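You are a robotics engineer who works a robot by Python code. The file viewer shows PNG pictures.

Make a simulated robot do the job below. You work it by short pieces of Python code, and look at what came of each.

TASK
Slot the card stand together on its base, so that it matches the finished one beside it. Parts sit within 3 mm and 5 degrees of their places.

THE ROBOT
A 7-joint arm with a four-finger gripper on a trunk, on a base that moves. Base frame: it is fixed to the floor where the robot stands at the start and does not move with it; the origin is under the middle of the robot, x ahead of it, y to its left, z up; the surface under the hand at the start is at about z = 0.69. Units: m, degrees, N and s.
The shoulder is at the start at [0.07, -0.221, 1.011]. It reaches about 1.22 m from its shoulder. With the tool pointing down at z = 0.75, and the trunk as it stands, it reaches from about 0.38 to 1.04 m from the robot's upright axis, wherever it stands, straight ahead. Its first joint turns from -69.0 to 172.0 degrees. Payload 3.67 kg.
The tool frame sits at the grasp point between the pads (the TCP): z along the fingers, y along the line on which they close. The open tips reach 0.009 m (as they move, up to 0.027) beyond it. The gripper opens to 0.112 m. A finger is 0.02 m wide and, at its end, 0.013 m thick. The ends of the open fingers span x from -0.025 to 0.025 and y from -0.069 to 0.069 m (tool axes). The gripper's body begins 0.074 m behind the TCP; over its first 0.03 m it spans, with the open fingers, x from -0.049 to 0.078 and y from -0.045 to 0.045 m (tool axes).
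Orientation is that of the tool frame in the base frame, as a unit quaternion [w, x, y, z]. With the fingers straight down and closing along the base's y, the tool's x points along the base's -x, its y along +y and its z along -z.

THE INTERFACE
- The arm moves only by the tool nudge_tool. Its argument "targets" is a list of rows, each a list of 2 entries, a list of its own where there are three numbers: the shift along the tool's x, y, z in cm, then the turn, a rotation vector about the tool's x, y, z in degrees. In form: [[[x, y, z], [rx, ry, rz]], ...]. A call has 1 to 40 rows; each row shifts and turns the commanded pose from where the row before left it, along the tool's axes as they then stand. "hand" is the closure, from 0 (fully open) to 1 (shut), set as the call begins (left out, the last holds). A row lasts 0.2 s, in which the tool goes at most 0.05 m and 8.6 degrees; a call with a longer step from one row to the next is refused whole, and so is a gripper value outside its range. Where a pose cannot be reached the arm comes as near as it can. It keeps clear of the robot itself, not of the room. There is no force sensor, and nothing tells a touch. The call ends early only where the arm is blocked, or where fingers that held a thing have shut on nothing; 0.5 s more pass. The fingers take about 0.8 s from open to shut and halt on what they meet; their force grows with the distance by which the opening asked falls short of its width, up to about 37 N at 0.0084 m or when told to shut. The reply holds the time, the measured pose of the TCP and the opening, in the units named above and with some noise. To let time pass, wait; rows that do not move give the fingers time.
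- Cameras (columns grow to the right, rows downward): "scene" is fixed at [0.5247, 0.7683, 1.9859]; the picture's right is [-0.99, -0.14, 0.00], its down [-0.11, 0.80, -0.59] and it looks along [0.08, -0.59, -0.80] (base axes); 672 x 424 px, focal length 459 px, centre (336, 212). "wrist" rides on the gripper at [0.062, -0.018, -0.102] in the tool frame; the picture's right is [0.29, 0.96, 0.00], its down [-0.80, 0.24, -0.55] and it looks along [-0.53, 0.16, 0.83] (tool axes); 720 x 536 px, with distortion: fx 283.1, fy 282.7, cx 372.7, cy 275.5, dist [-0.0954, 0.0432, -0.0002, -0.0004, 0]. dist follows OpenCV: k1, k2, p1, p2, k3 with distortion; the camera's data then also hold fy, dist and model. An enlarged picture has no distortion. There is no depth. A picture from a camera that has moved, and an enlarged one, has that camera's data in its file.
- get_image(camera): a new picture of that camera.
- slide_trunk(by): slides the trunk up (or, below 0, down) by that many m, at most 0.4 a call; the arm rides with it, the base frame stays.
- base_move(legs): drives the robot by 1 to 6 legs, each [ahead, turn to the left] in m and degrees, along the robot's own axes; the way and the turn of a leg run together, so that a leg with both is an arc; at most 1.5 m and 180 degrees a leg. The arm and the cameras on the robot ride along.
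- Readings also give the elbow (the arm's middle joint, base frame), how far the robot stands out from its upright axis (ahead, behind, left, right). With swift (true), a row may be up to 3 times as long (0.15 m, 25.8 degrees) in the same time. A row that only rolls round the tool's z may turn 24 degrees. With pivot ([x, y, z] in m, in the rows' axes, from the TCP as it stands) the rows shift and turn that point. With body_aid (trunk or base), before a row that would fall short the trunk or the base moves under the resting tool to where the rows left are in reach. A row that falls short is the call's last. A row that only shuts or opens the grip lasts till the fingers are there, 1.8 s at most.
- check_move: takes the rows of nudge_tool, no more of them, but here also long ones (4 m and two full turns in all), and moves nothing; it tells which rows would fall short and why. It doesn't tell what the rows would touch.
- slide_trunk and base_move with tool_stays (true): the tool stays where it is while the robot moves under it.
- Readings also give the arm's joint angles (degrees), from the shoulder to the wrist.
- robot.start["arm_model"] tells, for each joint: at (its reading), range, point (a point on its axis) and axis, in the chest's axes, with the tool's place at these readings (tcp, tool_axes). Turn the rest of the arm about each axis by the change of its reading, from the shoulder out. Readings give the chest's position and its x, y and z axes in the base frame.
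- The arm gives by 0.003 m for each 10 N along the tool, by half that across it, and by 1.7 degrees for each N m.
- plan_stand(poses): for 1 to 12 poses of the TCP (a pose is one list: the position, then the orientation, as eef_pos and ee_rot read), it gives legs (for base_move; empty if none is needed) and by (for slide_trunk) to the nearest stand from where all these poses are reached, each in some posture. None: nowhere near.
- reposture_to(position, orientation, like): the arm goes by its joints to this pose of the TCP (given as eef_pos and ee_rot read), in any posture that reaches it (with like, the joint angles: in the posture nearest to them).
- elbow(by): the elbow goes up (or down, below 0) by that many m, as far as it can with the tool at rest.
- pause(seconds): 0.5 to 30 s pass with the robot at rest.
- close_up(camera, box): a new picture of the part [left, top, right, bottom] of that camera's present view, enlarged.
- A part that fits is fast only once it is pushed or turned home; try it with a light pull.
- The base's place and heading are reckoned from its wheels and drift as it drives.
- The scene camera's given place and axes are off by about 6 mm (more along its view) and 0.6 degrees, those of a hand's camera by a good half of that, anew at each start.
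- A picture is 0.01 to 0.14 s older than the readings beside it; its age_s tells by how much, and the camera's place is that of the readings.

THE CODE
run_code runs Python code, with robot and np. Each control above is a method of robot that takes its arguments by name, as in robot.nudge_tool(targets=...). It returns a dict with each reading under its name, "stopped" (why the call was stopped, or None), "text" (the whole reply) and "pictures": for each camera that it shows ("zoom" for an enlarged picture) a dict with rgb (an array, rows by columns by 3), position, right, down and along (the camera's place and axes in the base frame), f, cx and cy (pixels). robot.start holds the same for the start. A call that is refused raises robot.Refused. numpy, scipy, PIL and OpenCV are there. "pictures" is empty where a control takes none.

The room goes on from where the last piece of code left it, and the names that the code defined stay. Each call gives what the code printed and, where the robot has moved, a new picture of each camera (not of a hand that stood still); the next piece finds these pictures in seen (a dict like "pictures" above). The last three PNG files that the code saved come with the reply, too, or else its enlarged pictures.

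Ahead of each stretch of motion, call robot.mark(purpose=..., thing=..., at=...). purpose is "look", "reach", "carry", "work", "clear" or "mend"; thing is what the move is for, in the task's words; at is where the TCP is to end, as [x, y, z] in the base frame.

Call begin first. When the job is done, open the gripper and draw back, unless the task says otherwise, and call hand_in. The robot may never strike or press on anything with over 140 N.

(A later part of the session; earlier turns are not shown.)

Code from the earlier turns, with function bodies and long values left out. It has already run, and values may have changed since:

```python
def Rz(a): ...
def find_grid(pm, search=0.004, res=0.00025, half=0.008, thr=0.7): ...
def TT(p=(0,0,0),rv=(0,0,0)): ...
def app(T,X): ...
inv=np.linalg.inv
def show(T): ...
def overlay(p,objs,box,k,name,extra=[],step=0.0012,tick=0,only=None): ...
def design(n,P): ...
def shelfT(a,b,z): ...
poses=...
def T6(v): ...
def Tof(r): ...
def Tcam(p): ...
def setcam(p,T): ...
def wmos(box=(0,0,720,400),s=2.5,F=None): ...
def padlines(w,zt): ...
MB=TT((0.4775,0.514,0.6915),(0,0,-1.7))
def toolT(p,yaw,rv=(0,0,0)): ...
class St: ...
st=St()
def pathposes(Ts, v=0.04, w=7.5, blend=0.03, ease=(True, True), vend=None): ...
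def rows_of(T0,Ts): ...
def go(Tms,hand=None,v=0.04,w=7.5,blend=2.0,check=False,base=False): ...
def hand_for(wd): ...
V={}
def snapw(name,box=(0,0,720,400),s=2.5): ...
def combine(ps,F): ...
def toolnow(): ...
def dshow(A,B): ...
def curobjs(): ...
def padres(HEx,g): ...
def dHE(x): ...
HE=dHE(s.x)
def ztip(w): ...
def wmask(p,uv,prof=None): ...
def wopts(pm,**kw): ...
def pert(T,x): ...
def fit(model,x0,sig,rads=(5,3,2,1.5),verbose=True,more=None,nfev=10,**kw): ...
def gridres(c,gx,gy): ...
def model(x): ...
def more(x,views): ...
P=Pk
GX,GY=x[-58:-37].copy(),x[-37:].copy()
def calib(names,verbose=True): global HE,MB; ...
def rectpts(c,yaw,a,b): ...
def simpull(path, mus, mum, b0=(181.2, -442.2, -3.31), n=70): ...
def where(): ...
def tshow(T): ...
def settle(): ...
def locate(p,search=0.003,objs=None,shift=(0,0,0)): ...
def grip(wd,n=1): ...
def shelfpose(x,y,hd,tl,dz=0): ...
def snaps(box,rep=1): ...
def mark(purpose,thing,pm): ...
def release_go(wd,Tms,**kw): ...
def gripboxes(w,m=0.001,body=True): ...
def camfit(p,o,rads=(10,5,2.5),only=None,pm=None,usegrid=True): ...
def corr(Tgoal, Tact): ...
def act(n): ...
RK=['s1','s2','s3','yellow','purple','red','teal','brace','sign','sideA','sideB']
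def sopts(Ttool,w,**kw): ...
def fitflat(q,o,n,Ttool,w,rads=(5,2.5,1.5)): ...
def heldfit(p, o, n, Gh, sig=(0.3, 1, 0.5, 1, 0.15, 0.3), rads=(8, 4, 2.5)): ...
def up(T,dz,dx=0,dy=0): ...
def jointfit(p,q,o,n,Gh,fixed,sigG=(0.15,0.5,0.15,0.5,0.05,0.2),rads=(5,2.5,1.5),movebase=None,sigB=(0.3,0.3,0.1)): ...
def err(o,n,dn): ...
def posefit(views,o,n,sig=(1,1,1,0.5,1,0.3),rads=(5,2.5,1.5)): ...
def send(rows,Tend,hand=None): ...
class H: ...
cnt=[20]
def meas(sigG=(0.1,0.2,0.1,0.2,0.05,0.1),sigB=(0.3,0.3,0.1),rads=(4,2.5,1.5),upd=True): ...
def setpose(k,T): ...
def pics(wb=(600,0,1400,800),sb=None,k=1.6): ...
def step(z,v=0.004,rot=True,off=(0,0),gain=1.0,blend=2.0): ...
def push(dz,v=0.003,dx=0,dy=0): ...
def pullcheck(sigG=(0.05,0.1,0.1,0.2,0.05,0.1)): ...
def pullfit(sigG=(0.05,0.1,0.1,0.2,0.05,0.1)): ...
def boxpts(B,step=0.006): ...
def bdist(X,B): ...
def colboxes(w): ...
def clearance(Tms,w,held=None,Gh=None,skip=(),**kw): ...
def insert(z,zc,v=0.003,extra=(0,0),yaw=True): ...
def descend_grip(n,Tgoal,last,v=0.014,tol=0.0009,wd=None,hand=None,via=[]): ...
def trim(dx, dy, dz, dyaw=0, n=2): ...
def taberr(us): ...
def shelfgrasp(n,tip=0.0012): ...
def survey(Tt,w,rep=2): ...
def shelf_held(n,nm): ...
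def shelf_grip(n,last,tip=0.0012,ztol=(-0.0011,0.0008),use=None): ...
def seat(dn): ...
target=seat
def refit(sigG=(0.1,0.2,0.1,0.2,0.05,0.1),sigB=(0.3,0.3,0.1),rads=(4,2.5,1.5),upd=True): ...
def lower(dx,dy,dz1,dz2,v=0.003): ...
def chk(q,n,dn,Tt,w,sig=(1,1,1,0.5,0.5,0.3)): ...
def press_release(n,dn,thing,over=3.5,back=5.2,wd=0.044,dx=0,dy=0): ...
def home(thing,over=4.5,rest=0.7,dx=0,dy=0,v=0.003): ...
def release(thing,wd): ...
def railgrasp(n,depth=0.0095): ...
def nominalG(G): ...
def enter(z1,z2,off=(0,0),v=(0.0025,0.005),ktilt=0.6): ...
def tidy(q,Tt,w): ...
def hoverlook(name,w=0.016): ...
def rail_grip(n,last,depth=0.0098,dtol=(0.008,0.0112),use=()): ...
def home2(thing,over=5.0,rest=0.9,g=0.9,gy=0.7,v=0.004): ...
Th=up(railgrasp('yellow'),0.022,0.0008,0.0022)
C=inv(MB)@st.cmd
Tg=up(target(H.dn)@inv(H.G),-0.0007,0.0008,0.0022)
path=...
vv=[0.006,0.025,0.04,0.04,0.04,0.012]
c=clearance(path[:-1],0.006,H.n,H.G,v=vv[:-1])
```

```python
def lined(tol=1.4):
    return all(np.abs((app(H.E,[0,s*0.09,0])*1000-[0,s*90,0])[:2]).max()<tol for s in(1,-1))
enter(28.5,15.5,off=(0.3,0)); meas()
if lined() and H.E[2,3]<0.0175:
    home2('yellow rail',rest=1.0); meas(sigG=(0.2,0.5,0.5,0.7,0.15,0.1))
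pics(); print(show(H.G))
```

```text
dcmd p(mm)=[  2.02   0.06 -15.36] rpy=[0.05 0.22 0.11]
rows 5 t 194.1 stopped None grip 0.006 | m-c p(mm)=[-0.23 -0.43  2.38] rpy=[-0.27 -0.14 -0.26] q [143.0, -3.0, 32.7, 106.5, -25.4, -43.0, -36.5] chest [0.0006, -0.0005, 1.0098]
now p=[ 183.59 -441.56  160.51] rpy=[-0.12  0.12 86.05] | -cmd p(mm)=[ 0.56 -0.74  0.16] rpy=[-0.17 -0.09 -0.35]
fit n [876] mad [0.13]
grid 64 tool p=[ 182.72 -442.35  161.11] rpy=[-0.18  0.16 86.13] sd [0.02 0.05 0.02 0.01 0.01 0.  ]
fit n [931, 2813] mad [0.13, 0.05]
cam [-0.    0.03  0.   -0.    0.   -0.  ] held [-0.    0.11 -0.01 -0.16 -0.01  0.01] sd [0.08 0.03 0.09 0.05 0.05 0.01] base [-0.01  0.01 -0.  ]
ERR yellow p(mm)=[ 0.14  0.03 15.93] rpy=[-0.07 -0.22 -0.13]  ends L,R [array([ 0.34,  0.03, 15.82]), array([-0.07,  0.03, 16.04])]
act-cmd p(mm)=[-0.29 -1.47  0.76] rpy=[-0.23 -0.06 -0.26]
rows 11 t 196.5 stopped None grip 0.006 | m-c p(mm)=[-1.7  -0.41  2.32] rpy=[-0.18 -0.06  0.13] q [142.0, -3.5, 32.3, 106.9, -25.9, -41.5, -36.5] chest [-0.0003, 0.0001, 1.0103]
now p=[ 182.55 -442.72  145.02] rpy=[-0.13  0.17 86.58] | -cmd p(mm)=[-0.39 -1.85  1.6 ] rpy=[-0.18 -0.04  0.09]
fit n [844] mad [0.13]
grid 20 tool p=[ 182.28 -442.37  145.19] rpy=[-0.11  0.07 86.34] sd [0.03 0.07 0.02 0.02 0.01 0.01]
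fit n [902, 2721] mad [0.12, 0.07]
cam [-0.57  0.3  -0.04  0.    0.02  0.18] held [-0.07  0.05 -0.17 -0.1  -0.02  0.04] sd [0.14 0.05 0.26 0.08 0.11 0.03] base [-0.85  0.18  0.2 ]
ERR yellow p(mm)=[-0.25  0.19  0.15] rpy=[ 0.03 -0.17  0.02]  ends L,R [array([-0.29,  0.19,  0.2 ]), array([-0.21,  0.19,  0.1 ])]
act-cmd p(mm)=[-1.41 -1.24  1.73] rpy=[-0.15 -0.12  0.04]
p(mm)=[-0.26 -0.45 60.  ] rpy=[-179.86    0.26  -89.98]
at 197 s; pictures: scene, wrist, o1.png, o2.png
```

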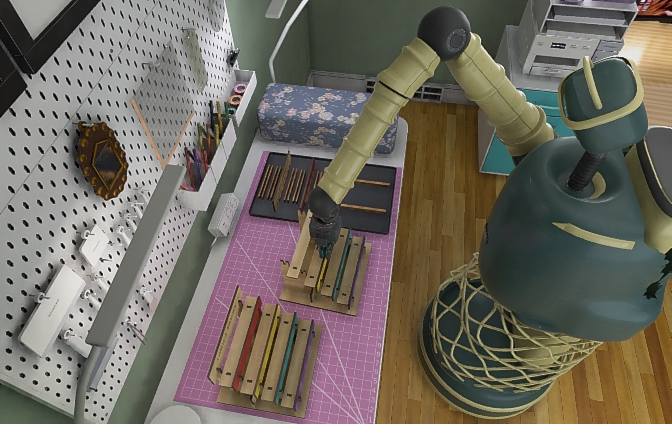

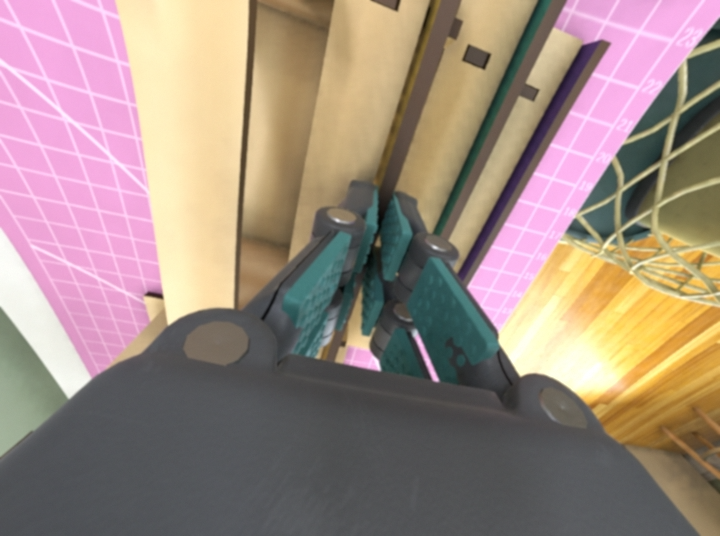

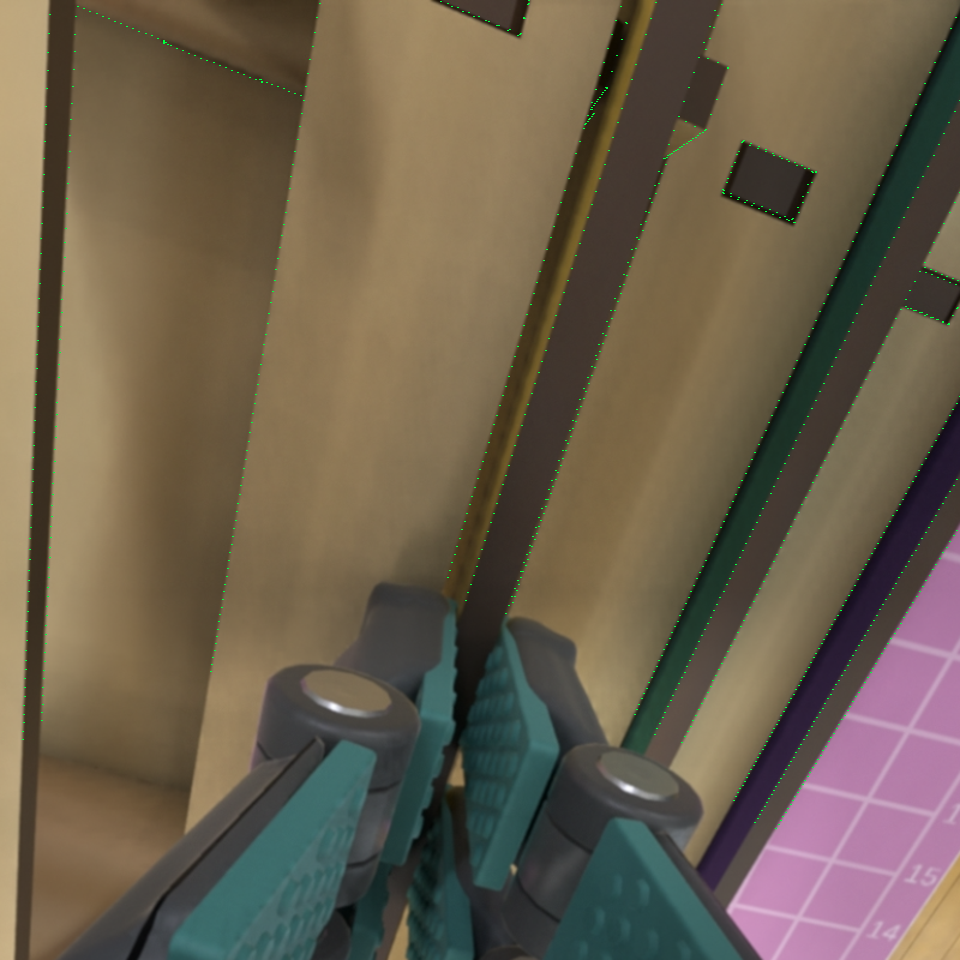

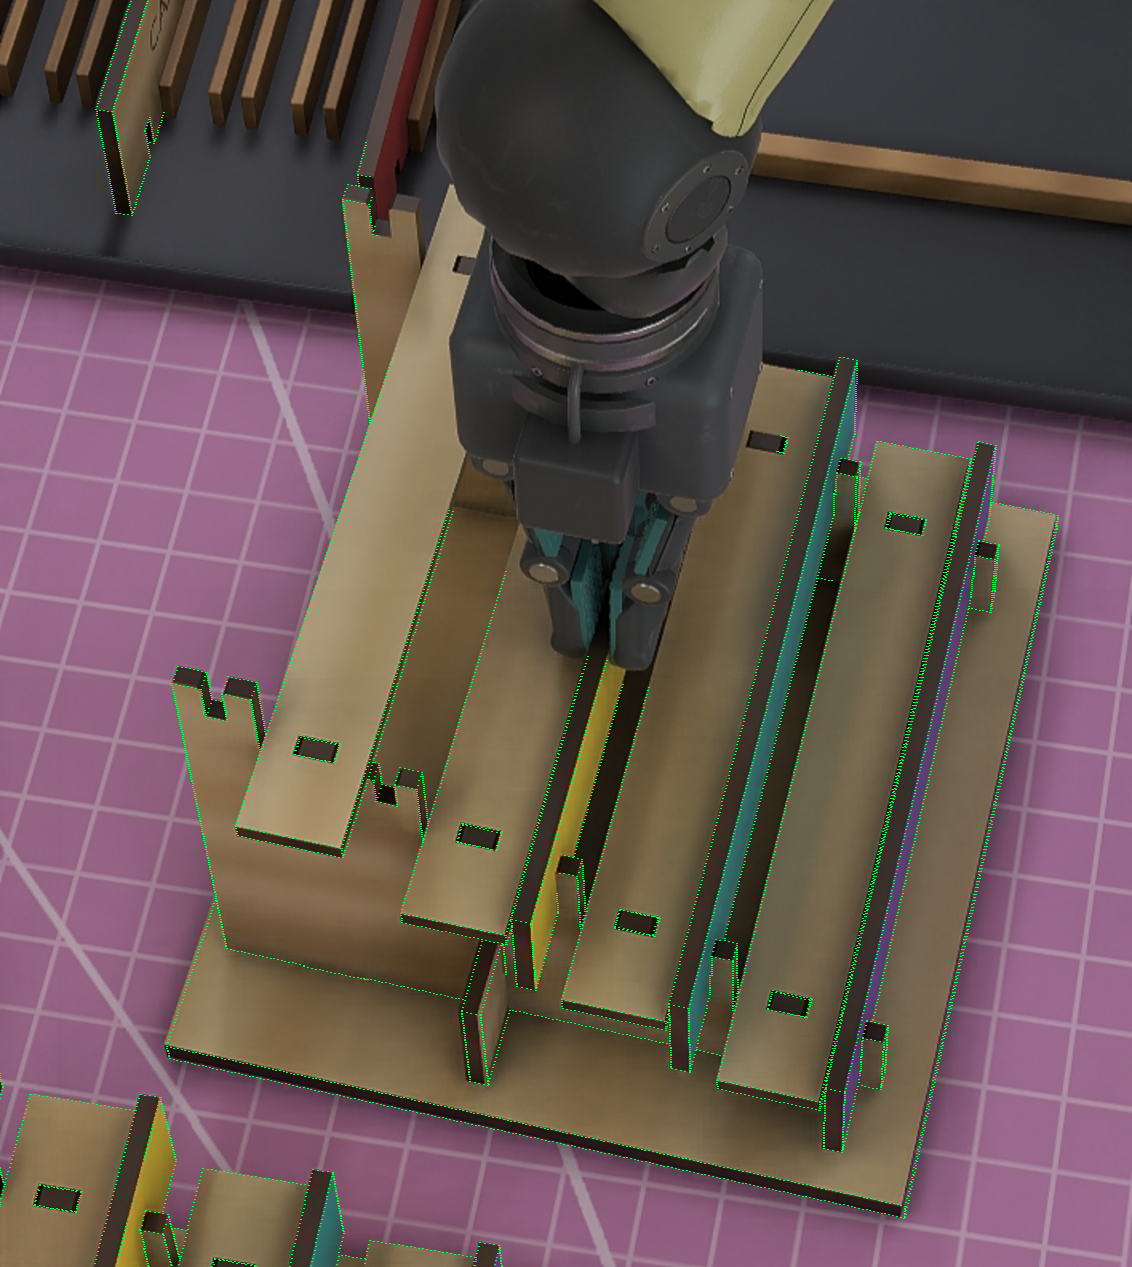

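```python
release('yellow rail',0.016)
C=inv(MB)@st.cmd
Th=up(railgrasp('red'),0.022,0.001,0.002)
path=[up(C,0.03), up(C,0.042,-0.008,-0.06), up(C,0.035,0.0,-0.18), up(Th,0.034,-0.012,0.012), Th]
vv=[0.02,0.04,0.045,0.045,0.018]
c=clearance(path,0.016,v=vv,skip=('yellow','s1')); go(path,v=vv,check=True); assert c>0.010
mark('reach','red rail',railgrasp('red')[:3,3]); go(path,v=vv); hoverlook('h_re')
```

```text
rows 1 t 197.1 stopped None grip 0.0163 | m-c p(mm)=[-1.4   1.29  2.32] rpy=[-0.1   0.02  0.13] q [141.9, -3.5, 32.3, 106.8, -25.8, -41.6, -36.5] chest [-0.0003, -0.0001, 1.0105]
rows 14 clear: [(('hand', 'red'), 13.5, 13), (('hand', 'sideB'), 18.4, 4)]
14 every row is in reach
rows 14 t 200.4 stopped None grip 0.0163 | m-c p(mm)=[-1.01  1.12 -0.82] rpy=[ 0.27 -0.1   0.1 ] q [134.0, 20.5, 17.0, 99.7, -39.3, -44.1, -60.2] chest [-0.0003, 0.0, 1.0108]
now p=[ 310.39 -758.79   86.09] rpy=[ 0.25  0.05 90.04] | -cmd p(mm)=[-1.54 -0.94 -1.56] rpy=[0.25 0.04 0.04]
fit n [400] mad [0.06]
base [ 181.33 -442.36    9.      0.      0.     -3.57]
fit n [412] mad [0.08]
sideA d [-0.82  0.1  -0.   -0.01 -0.    0.04] sd [0.04 0.07 0.03 0.04 0.02 0.03]
ERR sideA p(mm)=[-0.38  0.11 -0.  ] rpy=[-0.01 -0.   -0.12]
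  tab y [0.27, 0.17, 0.08, -0.01]
fit n [277] mad [0.11]
sideB d [-0.4   0.21  0.    0.06  0.    0.08] sd [0.05 0.2  0.03 0.12 0.02 0.08]
ERR sideB p(mm)=[-0.2   0.33  0.  ] rpy=[ 0.06  0.   -0.1 ]
  tab y [0.42, 0.3, 0.18, 0.06]
fit n [245] mad [0.05]
s3 d [ 0.07 -0.3  -0.    0.    0.    0.14] sd [0.04 0.05 0.02 0.02 0.02 0.03]
  vs seat p(mm)=[ 0.08 -0.29 -0.  ] rpy=[0.   0.   0.14]
ERR s3 p(mm)=[-0.21  0.05 -0.  ] rpy=[0.  0.  0.2]
fit n [225] mad [0.03]
s2 d [-0.29  0.22  0.   -0.    0.    0.01] sd [0.04 0.04 0.02 0.02 0.02 0.03]
  vs seat p(mm)=[-0.3  0.2  0. ] rpy=[-0.   -0.    0.01]
ERR s2 p(mm)=[-0.59  0.44  0.  ] rpy=[-0.   -0.    0.08]
fit n [226] mad [0.03]
s1 d [ 0.13 -0.16  0.   -0.   -0.   -0.01] sd [0.04 0.04 0.02 0.02 0.02 0.03]
  vs seat p(mm)=[ 0.14 -0.15  0.  ] rpy=[-0.   -0.   -0.01]
ERR s1 p(mm)=[-0.15 -0.02  0.  ] rpy=[-0.   -0.    0.05]
fit n [224] mad [0.03]
s4 d [ 0.16 -0.09  0.   -0.    0.    0.01] sd [0.04 0.05 0.02 0.02 0.02 0.03]
  vs seat p(mm)=[ 0.16 -0.08  0.  ] rpy=[-0.    0.    0.01]
ERR s4 p(mm)=[-0.13 -0.05  0.  ] rpy=[-0.    0.    0.07]
fit n [348] mad [0.03]
purple d [ 0.    0.12 -0.    0.    0.06  0.06] sd [0.03 0.12 0.02 0.02 0.07 0.02]
  vs seat p(mm)=[-0.01  0.12 -0.  ] rpy=[-0.    0.06  0.06]
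ERR purple p(mm)=[-0.3   0.52 -0.  ] rpy=[-0.    0.06  0.12]
fit n [523] mad [0.03]
teal d [ 0.28 -0.1   0.   -0.    0.11  0.01] sd [0.03 0.12 0.02 0.02 0.06 0.01]
  vs seat p(mm)=[ 0.28 -0.08  0.  ] rpy=[-0.01  0.11  0.01]
ERR teal p(mm)=[-0.01  0.21  0.  ] rpy=[-0.01  0.11  0.07]
fit n [528] mad [0.13]
yellow d [-0.29  0.14  0.    0.    0.33 -0.01] sd [0.03 0.1  0.02 0.02 0.07 0.02]
  vs seat p(mm)=[-0.29  0.12  0.  ] rpy=[-0.02  0.33 -0.01]
ERR yellow p(mm)=[-0.58  0.31  0.  ] rpy=[-0.02  0.33  0.05]
fit n [426] mad [0.15]
grid 0 tool p=[ 309.17 -757.39   85.8 ] rpy=[ 0.17 -0.6  89.98] sd [0.12 0.2  0.05 0.04 0.05 0.02]
act-cmd p(mm)=[-2.73  0.41 -1.85] rpy=[ 0.17 -0.6  -0.02]
at 200 s; pictures: scene, wrist, o2.png, o1.png
```

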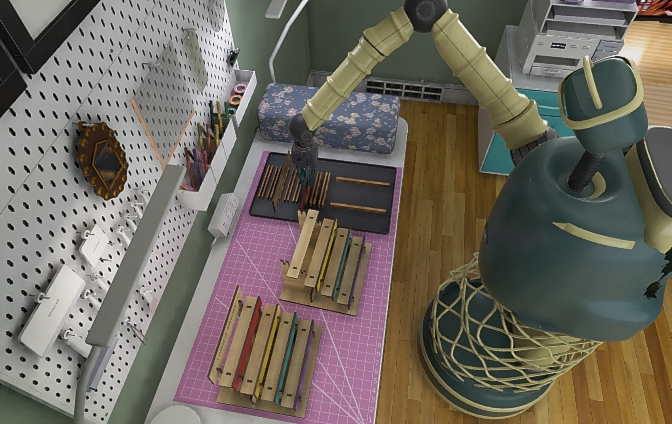

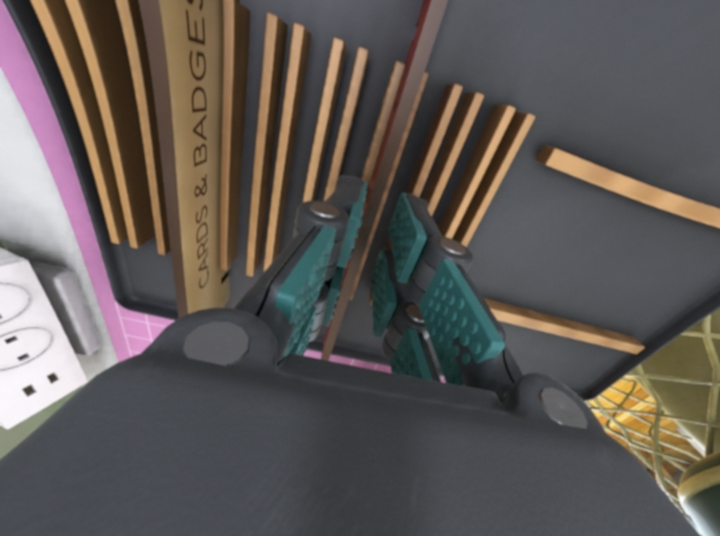

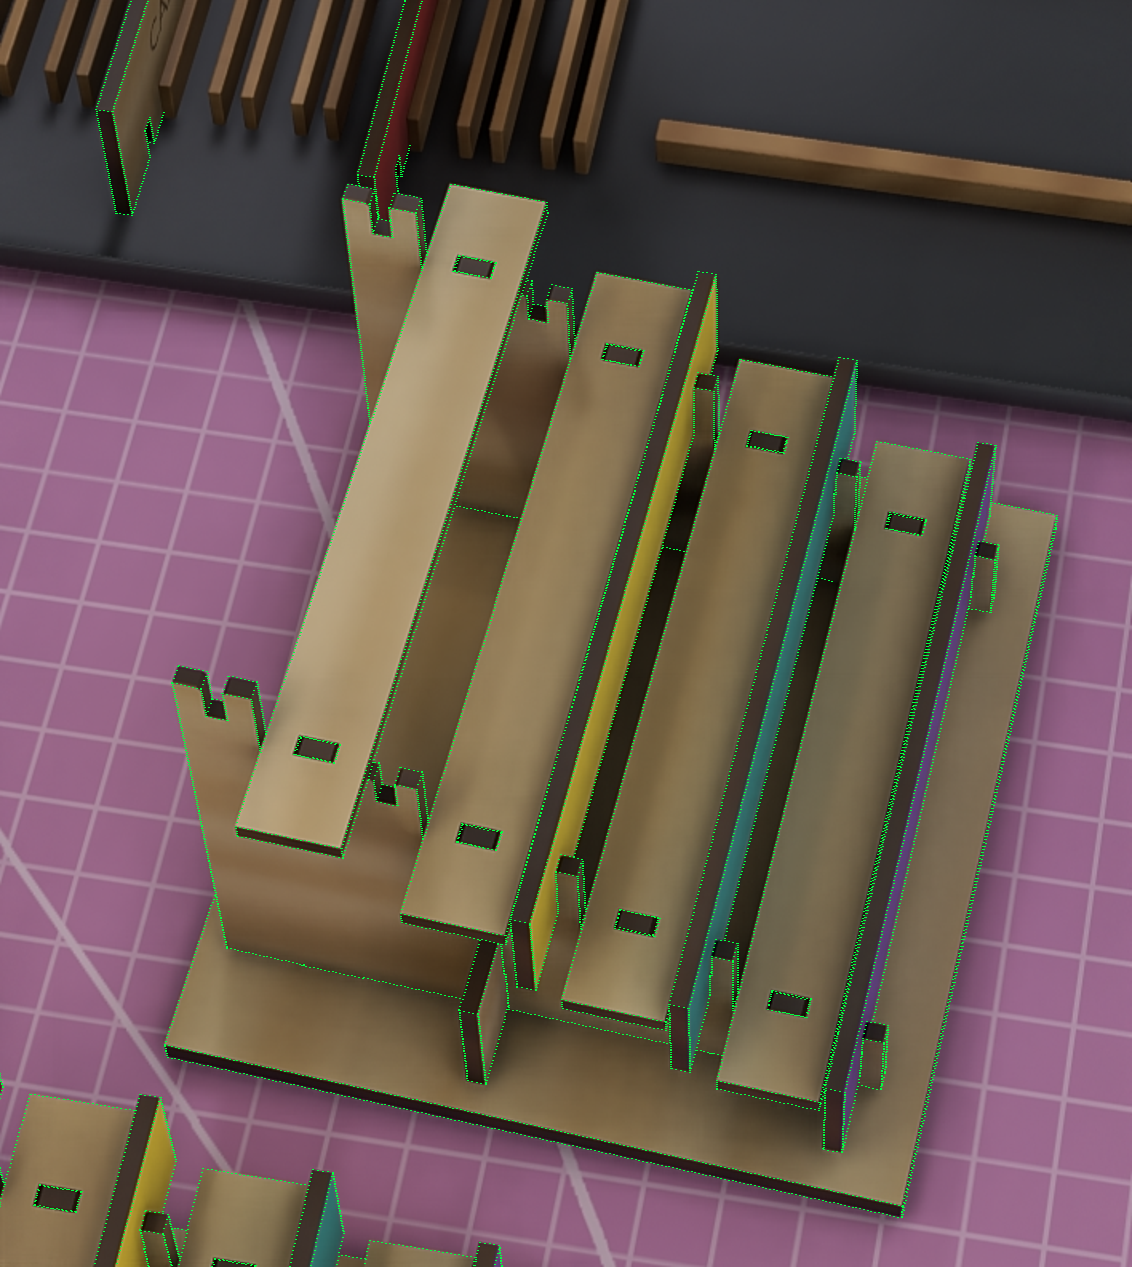

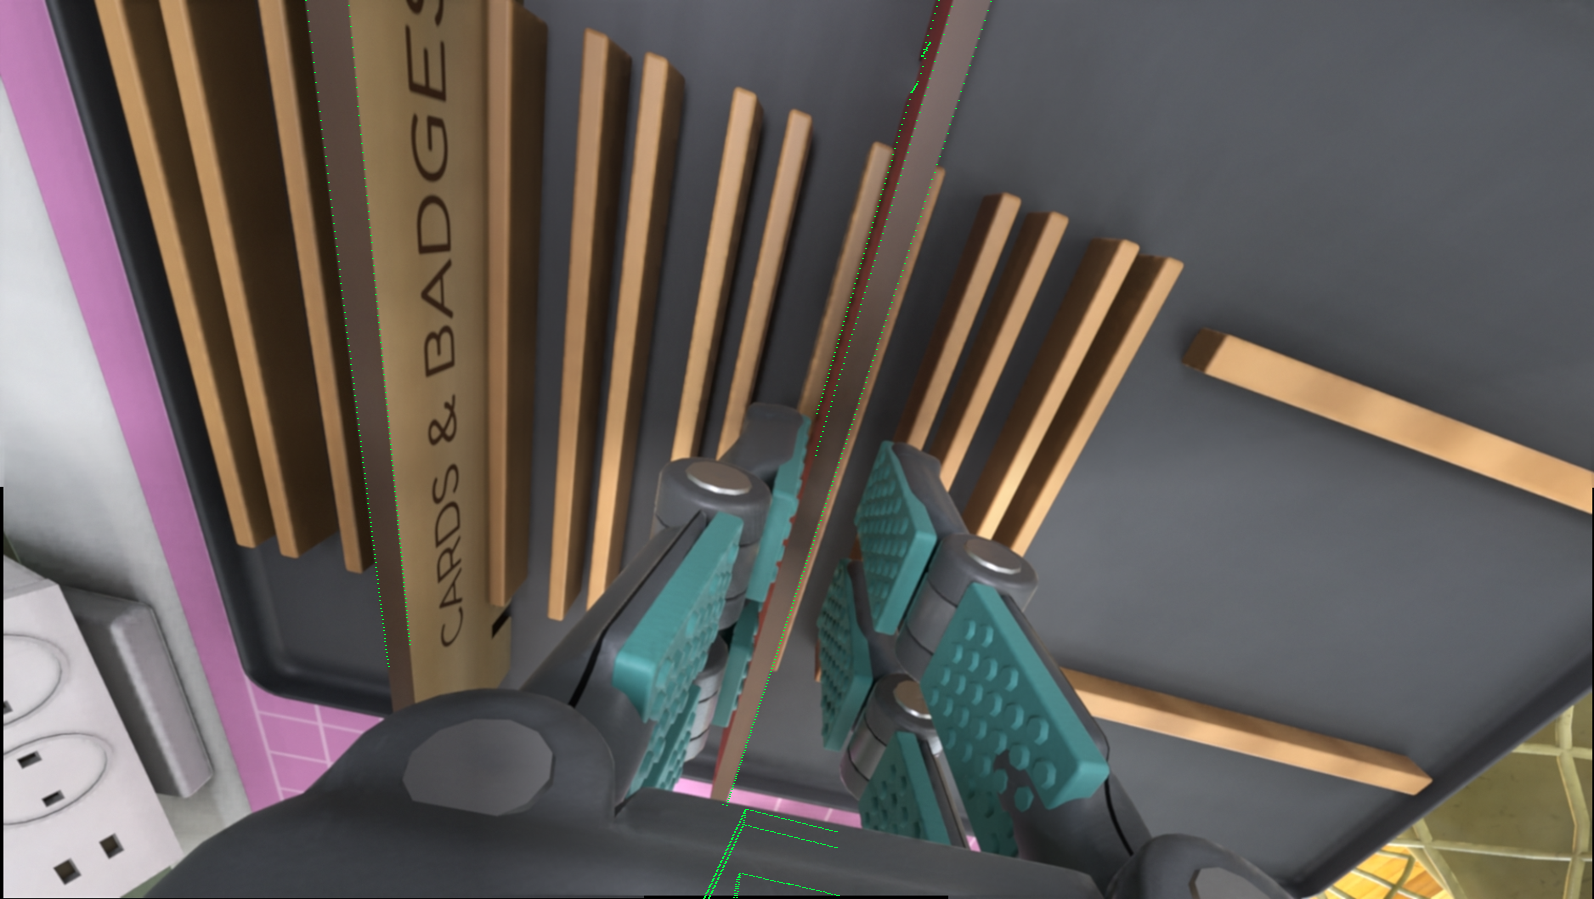

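```python
H.rs=0.15
def camfit(p,o,rads=(10,5,2.5),only=None,pm=None,usegrid=True):
    if pm is None: pm=setcam(p,inv(MB)@p['tool']@HE)
    T0=Tcam(pm); rs=H.rs
    def model(x):
        c=setcam(pm,pert(T0,x)); return P,[(c,o,wopts(c,sep=5,only=only))]
    x,sd=fit(model,np.zeros(6),[1.5]*3+[rs]*3,rads=rads[:2],verbose=False)
    c=model(x)[1][0][0]; pm['grid']=find_grid(c,search=0.002,half=0.005,thr=0.75) if usegrid else ([],[]); T0=Tcam(c)
    x,sd=fit(model,np.zeros(6),[1.5]*3+[rs]*3,rads=rads[1:],more=lambda x,v:gridres(v[0][0],GX,GY))
    c=model(x)[1][0][0]; p['Tm']=Tcam(c); p['grid']=pm['grid']; print('grid',len(pm['grid'][0]),'tool',tshow(p['Tm']@inv(HE)),'sd',sd.round(2)); return c
H.rs=0.01
pm=camfit(V['h_re'],curobjs(),only=RK); overlay(pm,curobjs(),(250,0,1250,1000),1.2,'o1.png',extra=wopts(pm)['extra'])
```

```text
fit n [424] mad [0.14]
grid 1 tool p=[ 309.64 -758.32   86.47] rpy=[ 0.24  0.04 90.01] sd [0.03 0.11 0.03 0.01 0.01 0.01]
at 200 s; pictures: o1.png
```

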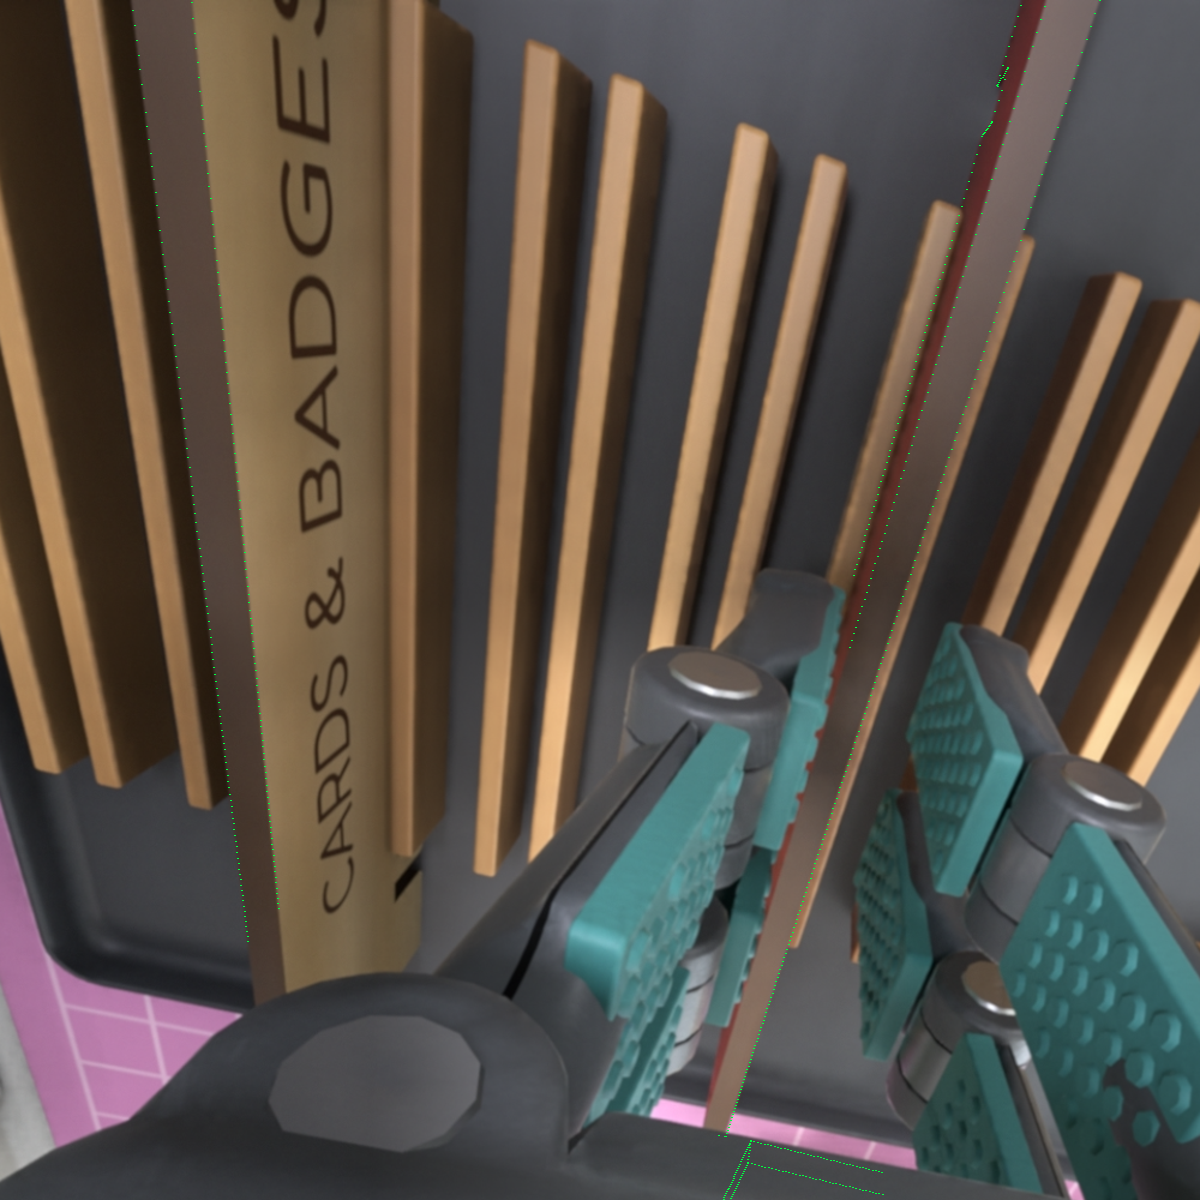

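```python
def rail_grip(n,last,depth=0.0098,dtol=(0.008,0.0109),use=()):
    H.rs=0.01
    Tgoal=railgrasp(n,depth); b=0.5*(act(last)[:3,3]-(inv(MB)@st.cmd)[:3,3]-np.array([-0.0012,-0.0016,0.0]))
    go([TT(b)@corr(Tgoal,act(last))],v=0.011); settle()
    cnt[0]+=1; nm='g%d'%cnt[0]; p=snapw(nm); o=curobjs(); pm=camfit(p,o,only=RK+list(use),usegrid=False); H.last=nm
    overlay(pm,o,None,0.85,'o0.png',extra=wopts(pm)['extra'])
    e=(inv(Tgoal)@act(nm))[:3,3]; d=depth+e[2]; print('grasp offset (tool)',(e*1000).round(2),'depth',round(d*1000,2))
    ey=-0.7*e[1] if abs(e[1])>0.0009 else 0; ez=0 if dtol[0]<d<dtol[1] else -e[2]
    if ey or ez:
        T=st.cmd@TT((0,ey,ez)); send(rows_of(st.cmd,[T])+[[[0,0,0],[0,0,0]]]*3,T,hand=1.0)
    else: grip(None,3)
    settle(); RK.remove(n); H.n=n; H.rs=0.15
    H.G=nominalG(inv(act(nm)@TT((0,ey,ez+0.0003)))@o[n][1]); print('G',show(H.G))
rail_grip('red','h_re',depth=0.0095)
H.dn='rail3'
C=inv(MB)@st.cmd; Tg=up(target(H.dn)@inv(H.G),-0.0005,0.0008,0.0018); print(tshow(Tg))
path=[up(C,0.026), up(C,0.06,-0.006), up(C,0.15,-0.07,0.025), up(Tg,0.052,-0.016,-0.215), up(Tg,0.045,-0.008,-0.025), up(Tg,0.031,-0.0025)]
vv=[0.006,0.025,0.04,0.04,0.04,0.012]
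clearance(path,0.006,H.n,H.G,v=vv); c=clearance(path[:-1],0.006,H.n,H.G,v=vv[:-1]); go(path,v=vv,check=True)
assert c>0.010 and 0.005<st.r['grip_width']<0.007 and 0.0592<H.G[2,3]<0.063
mark('carry','red rail',Tg[:3,3]); go(path,v=vv); settle(); meas(sigG=(1,1,0.7,1.5,0.15,0.3),rads=(8,4,1.5)); pics(); print(show(H.G))
```

```text
rows 4 t 201.6 stopped None grip 0.0163 | m-c p(mm)=[-1.61 -1.1   0.69] rpy=[-0.14 -0.06  0.11] q [132.5, 20.0, 16.3, 99.5, -39.9, -42.5, -59.9] chest [-0.0003, -0.0002, 1.0108]
now p=[ 311.04 -761.15   67.08] rpy=[-0.3  -0.   90.03] | -cmd p(mm)=[-1.67 -2.36  0.84] rpy=[-0.06  0.03  0.04]
fit n [436] mad [0.12]
grid 0 tool p=[ 310.55 -761.45   67.09] rpy=[-0.28 -0.02 90.  ] sd [0.03 0.08 0.02 0.01 0.01 0.01]
grasp offset (tool) [ 1.65  0.35 -1.44] depth 8.06
rows 3 t 202.5 stopped None grip 0.0063 | m-c p(mm)=[-1.01 -1.    0.39] rpy=[-0.14 -0.06  0.11] q [132.5, 20.0, 16.3, 99.4, -39.8, -42.6, -60.0] chest [-0.0003, -0.0002, 1.0108]
now p=[ 311.34 -761.32   67.59] rpy=[-0.29 -0.   90.03] | -cmd p(mm)=[-1.37 -2.54  1.35] rpy=[-0.05  0.04  0.04]
G p(mm)=[-1.96 -0.2  62.63] rpy=[-179.72    0.    -90.  ]
p=[ 230.45 -445.15  181.14] rpy=[-0.28  0.02 86.5 ]
rows 20 clear: [(('part', 's4'), 3.9, 19), (('part', 'sideA'), 4.5, 19), (('part', 'sideB'), 4.5, 19)]
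rows 18 clear: [(('part', 's4'), 14.0, 10), (('part', 'sideA'), 18.5, 17), (('part', 'sideB'), 18.5, 17)]
20 every row is in reach
rows 20 t 206.9 stopped None grip 0.0063 | m-c p(mm)=[-1.13 -0.87  0.51] rpy=[-0.02 -0.03  0.12] q [143.3, -1.1, 32.9, 99.8, -24.1, -50.5, -40.9] chest [-0.0005, -0.0003, 1.0098]
now p=[ 226.13 -446.95  214.2 ] rpy=[-0.31  0.04 86.57] | -cmd p(mm)=[-1.88 -1.73  2.06] rpy=[-0.02  0.02  0.07]
fit n [1248] mad [0.15]
grid 89 tool p=[ 226.52 -447.48  213.34] rpy=[-0.3   0.15 86.57] sd [0.03 0.04 0.02 0.01 0.01 0.  ]
fit n [1402, 3560] mad [0.14, 0.07]
cam [ 0.   -0.03 -0.01  0.    0.   -0.  ] held [ 0.11  0.51  0.04 -0.84  0.06 -0.03] sd [0.1  0.02 0.19 0.03 0.08 0.02] base [ 0.01 -0.03 -0.01]
ERR red p(mm)=[-3.76 -0.85 31.66] rpy=[-0.09  0.98  0.1 ]  ends L,R [array([-3.92, -0.85, 31.52]), array([-3.6 , -0.85, 31.79])]
act-cmd p(mm)=[-1.43 -2.35  1.2 ] rpy=[-0.02  0.13  0.07]
p(mm)=[-1.85  0.31 62.67] rpy=[-179.78   -0.84  -90.03]
at 207 s; pictures: scene, wrist, o0.png, o1.png, o2.png
```

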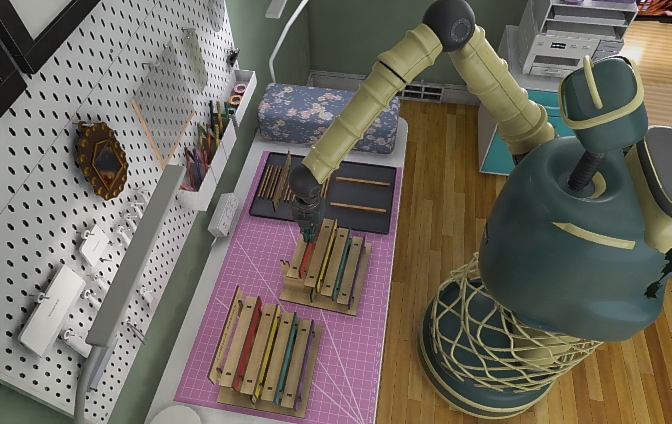

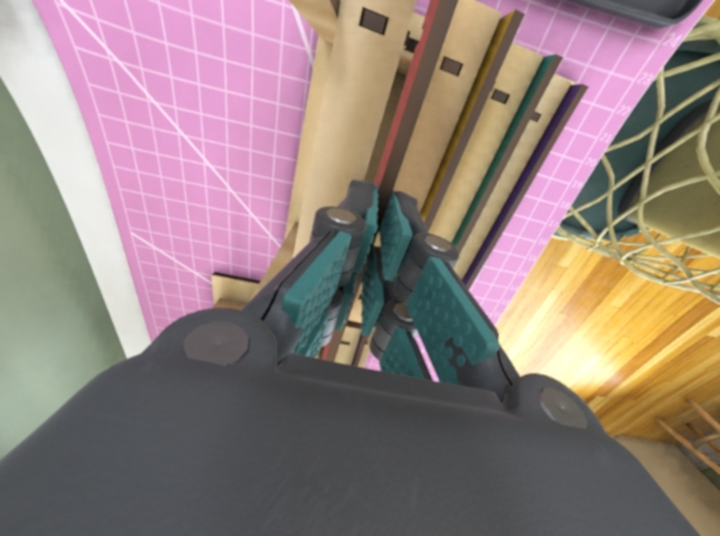

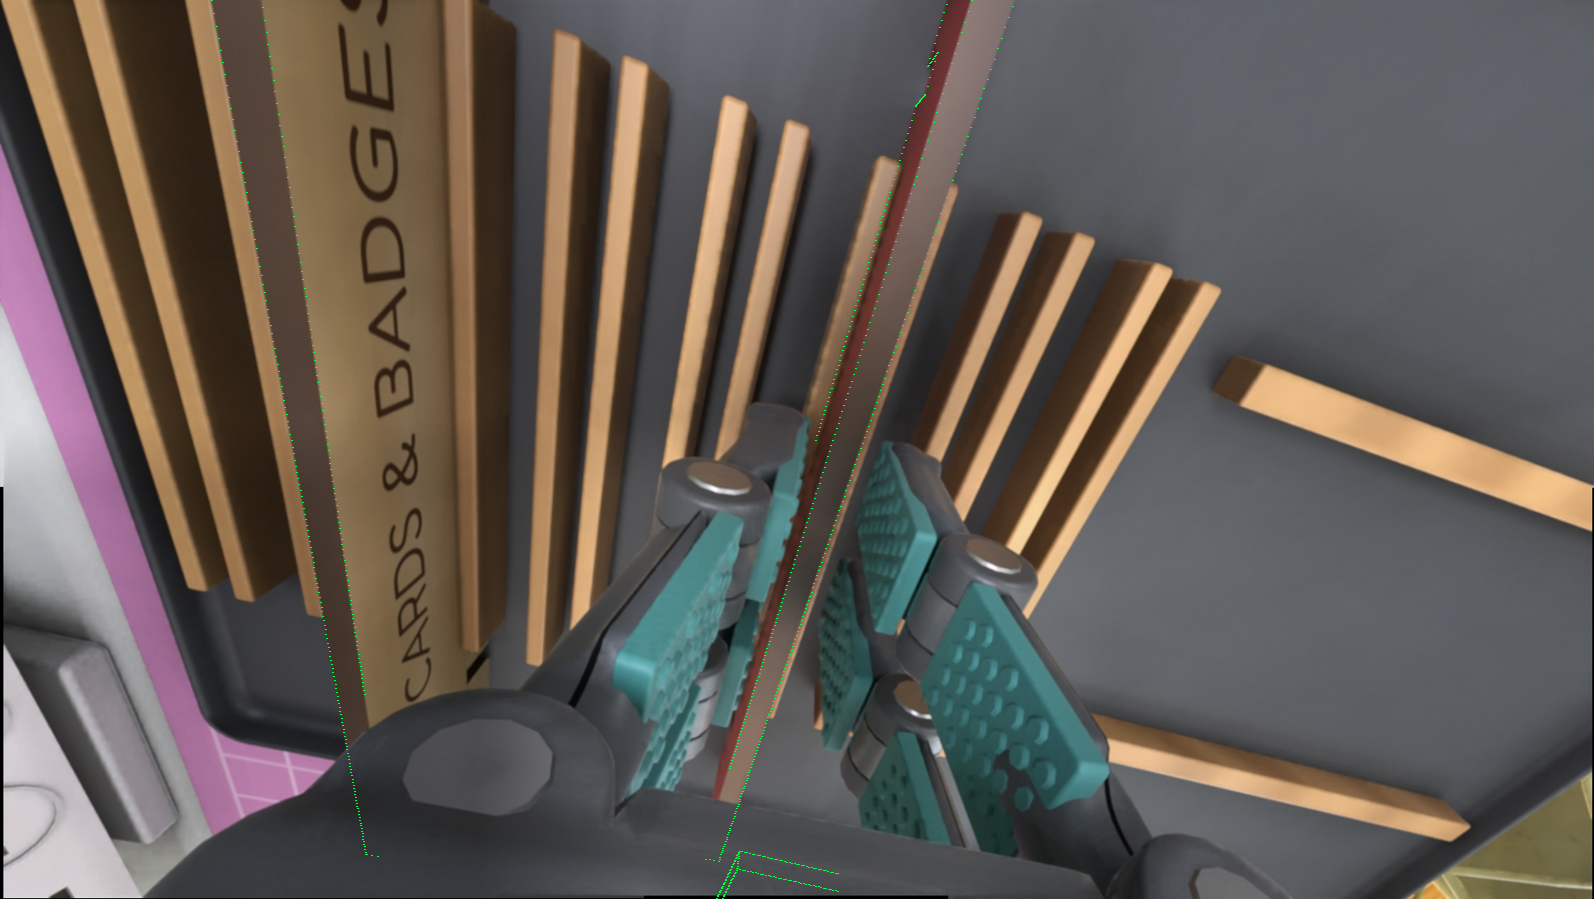

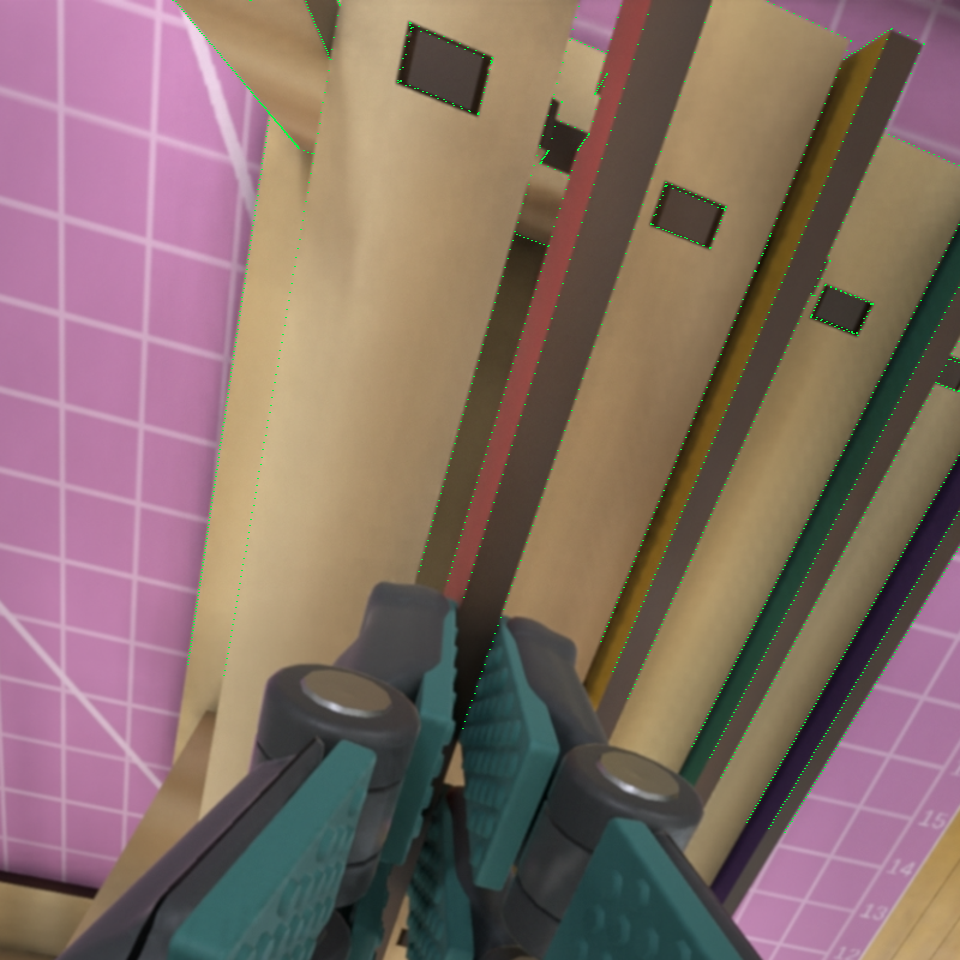

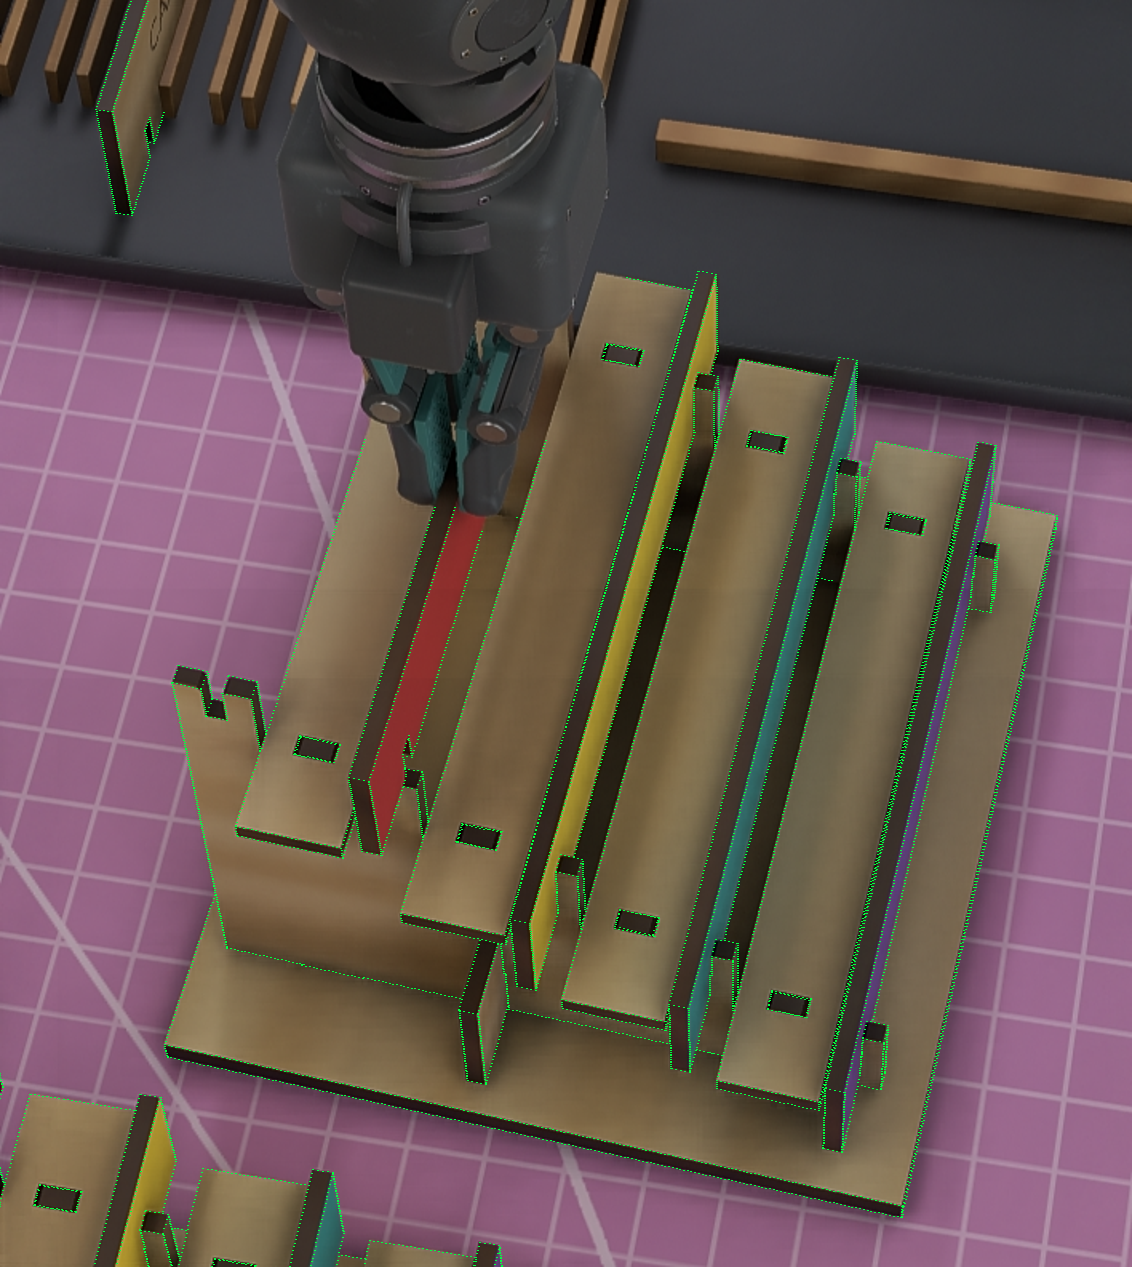

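```python
enter(28.8,16,off=(0.0,0)); meas()
if lined() and H.E[2,3]<0.0178:
    home2('red rail',rest=0.8); meas(sigG=(0.2,0.5,0.5,0.7,0.15,0.1))
pics(); print(show(H.G))
```

```text
dcmd p(mm)=[  3.16   0.6  -15.66] rpy=[ 0.02 -0.59 -0.1 ]
rows 6 t 208.4 stopped None grip 0.0063 | m-c p(mm)=[-2.4  -0.96  1.47] rpy=[0.13 0.07 0.22] q [142.2, -1.5, 32.6, 100.0, -25.2, -48.8, -40.1] chest [-0.0003, 0.0009, 1.0098]
now p=[ 228.66 -446.23  197.13] rpy=[-0.27 -0.39 86.59] | -cmd p(mm)=[-2.51 -1.59  0.64] rpy=[-0.    0.18  0.19]
fit n [1186] mad [0.14]
grid 85 tool p=[ 229.56 -446.19  196.7 ] rpy=[-0.16 -0.41 86.53] sd [0.03 0.05 0.02 0.01 0.01 0.  ]
fit n [1296, 3524] mad [0.13, 0.07]
cam [ 0.02  0.   -0.    0.    0.   -0.01] held [-0.01  0.04  0.01 -0.04 -0.01  0.01] sd [0.07 0.03 0.09 0.04 0.04 0.02] base [-0.   -0.02 -0.  ]
ERR red p(mm)=[-0.23  0.87 15.02] rpy=[0.1  0.47 0.05]  ends L,R [array([-0.31,  0.87, 15.17]), array([-0.15,  0.87, 14.87])]
act-cmd p(mm)=[-1.53 -1.63  0.22] rpy=[0.11 0.16 0.13]
rows 10 t 210.8 stopped None grip 0.0063 | m-c p(mm)=[-1.22 -0.95  1.48] rpy=[0.21 0.14 0.26] q [141.2, -1.8, 32.1, 100.2, -25.4, -47.6, -40.0] chest [-0.0003, 0.0009, 1.0098]
now p=[ 229.91 -446.93  182.44] rpy=[-0.09 -0.36 86.53] | -cmd p(mm)=[-1.41 -1.54  1.77] rpy=[0.19 0.21 0.17]
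fit n [1162] mad [0.15]
grid 84 tool p=[ 230.12 -446.96  182.47] rpy=[-0.23 -0.31 86.43] sd [0.02 0.05 0.02 0.01 0.01 0.  ]
fit n [1216, 3487] mad [0.11, 0.08]
cam [ 0.88 -0.51 -0.43  0.1   0.09  0.04] held [ 0.01 -0.05  0.    0.1   0.04 -0.01] sd [0.14 0.05 0.21 0.07 0.1  0.03] base [ 0.71 -0.21  0.  ]
ERR red p(mm)=[0.18 0.01 0.47] rpy=[0.08 0.56 0.01]  ends L,R [array([0.17, 0.01, 0.59]), array([0.18, 0.01, 0.35])]
act-cmd p(mm)=[-0.47 -1.96  1.49] rpy=[0.14 0.35 0.12]
p(mm)=[-1.84  0.31 62.68] rpy=[-179.81   -0.79  -90.02]
at 211 s; pictures: scene, wrist, o1.png, o2.png
```

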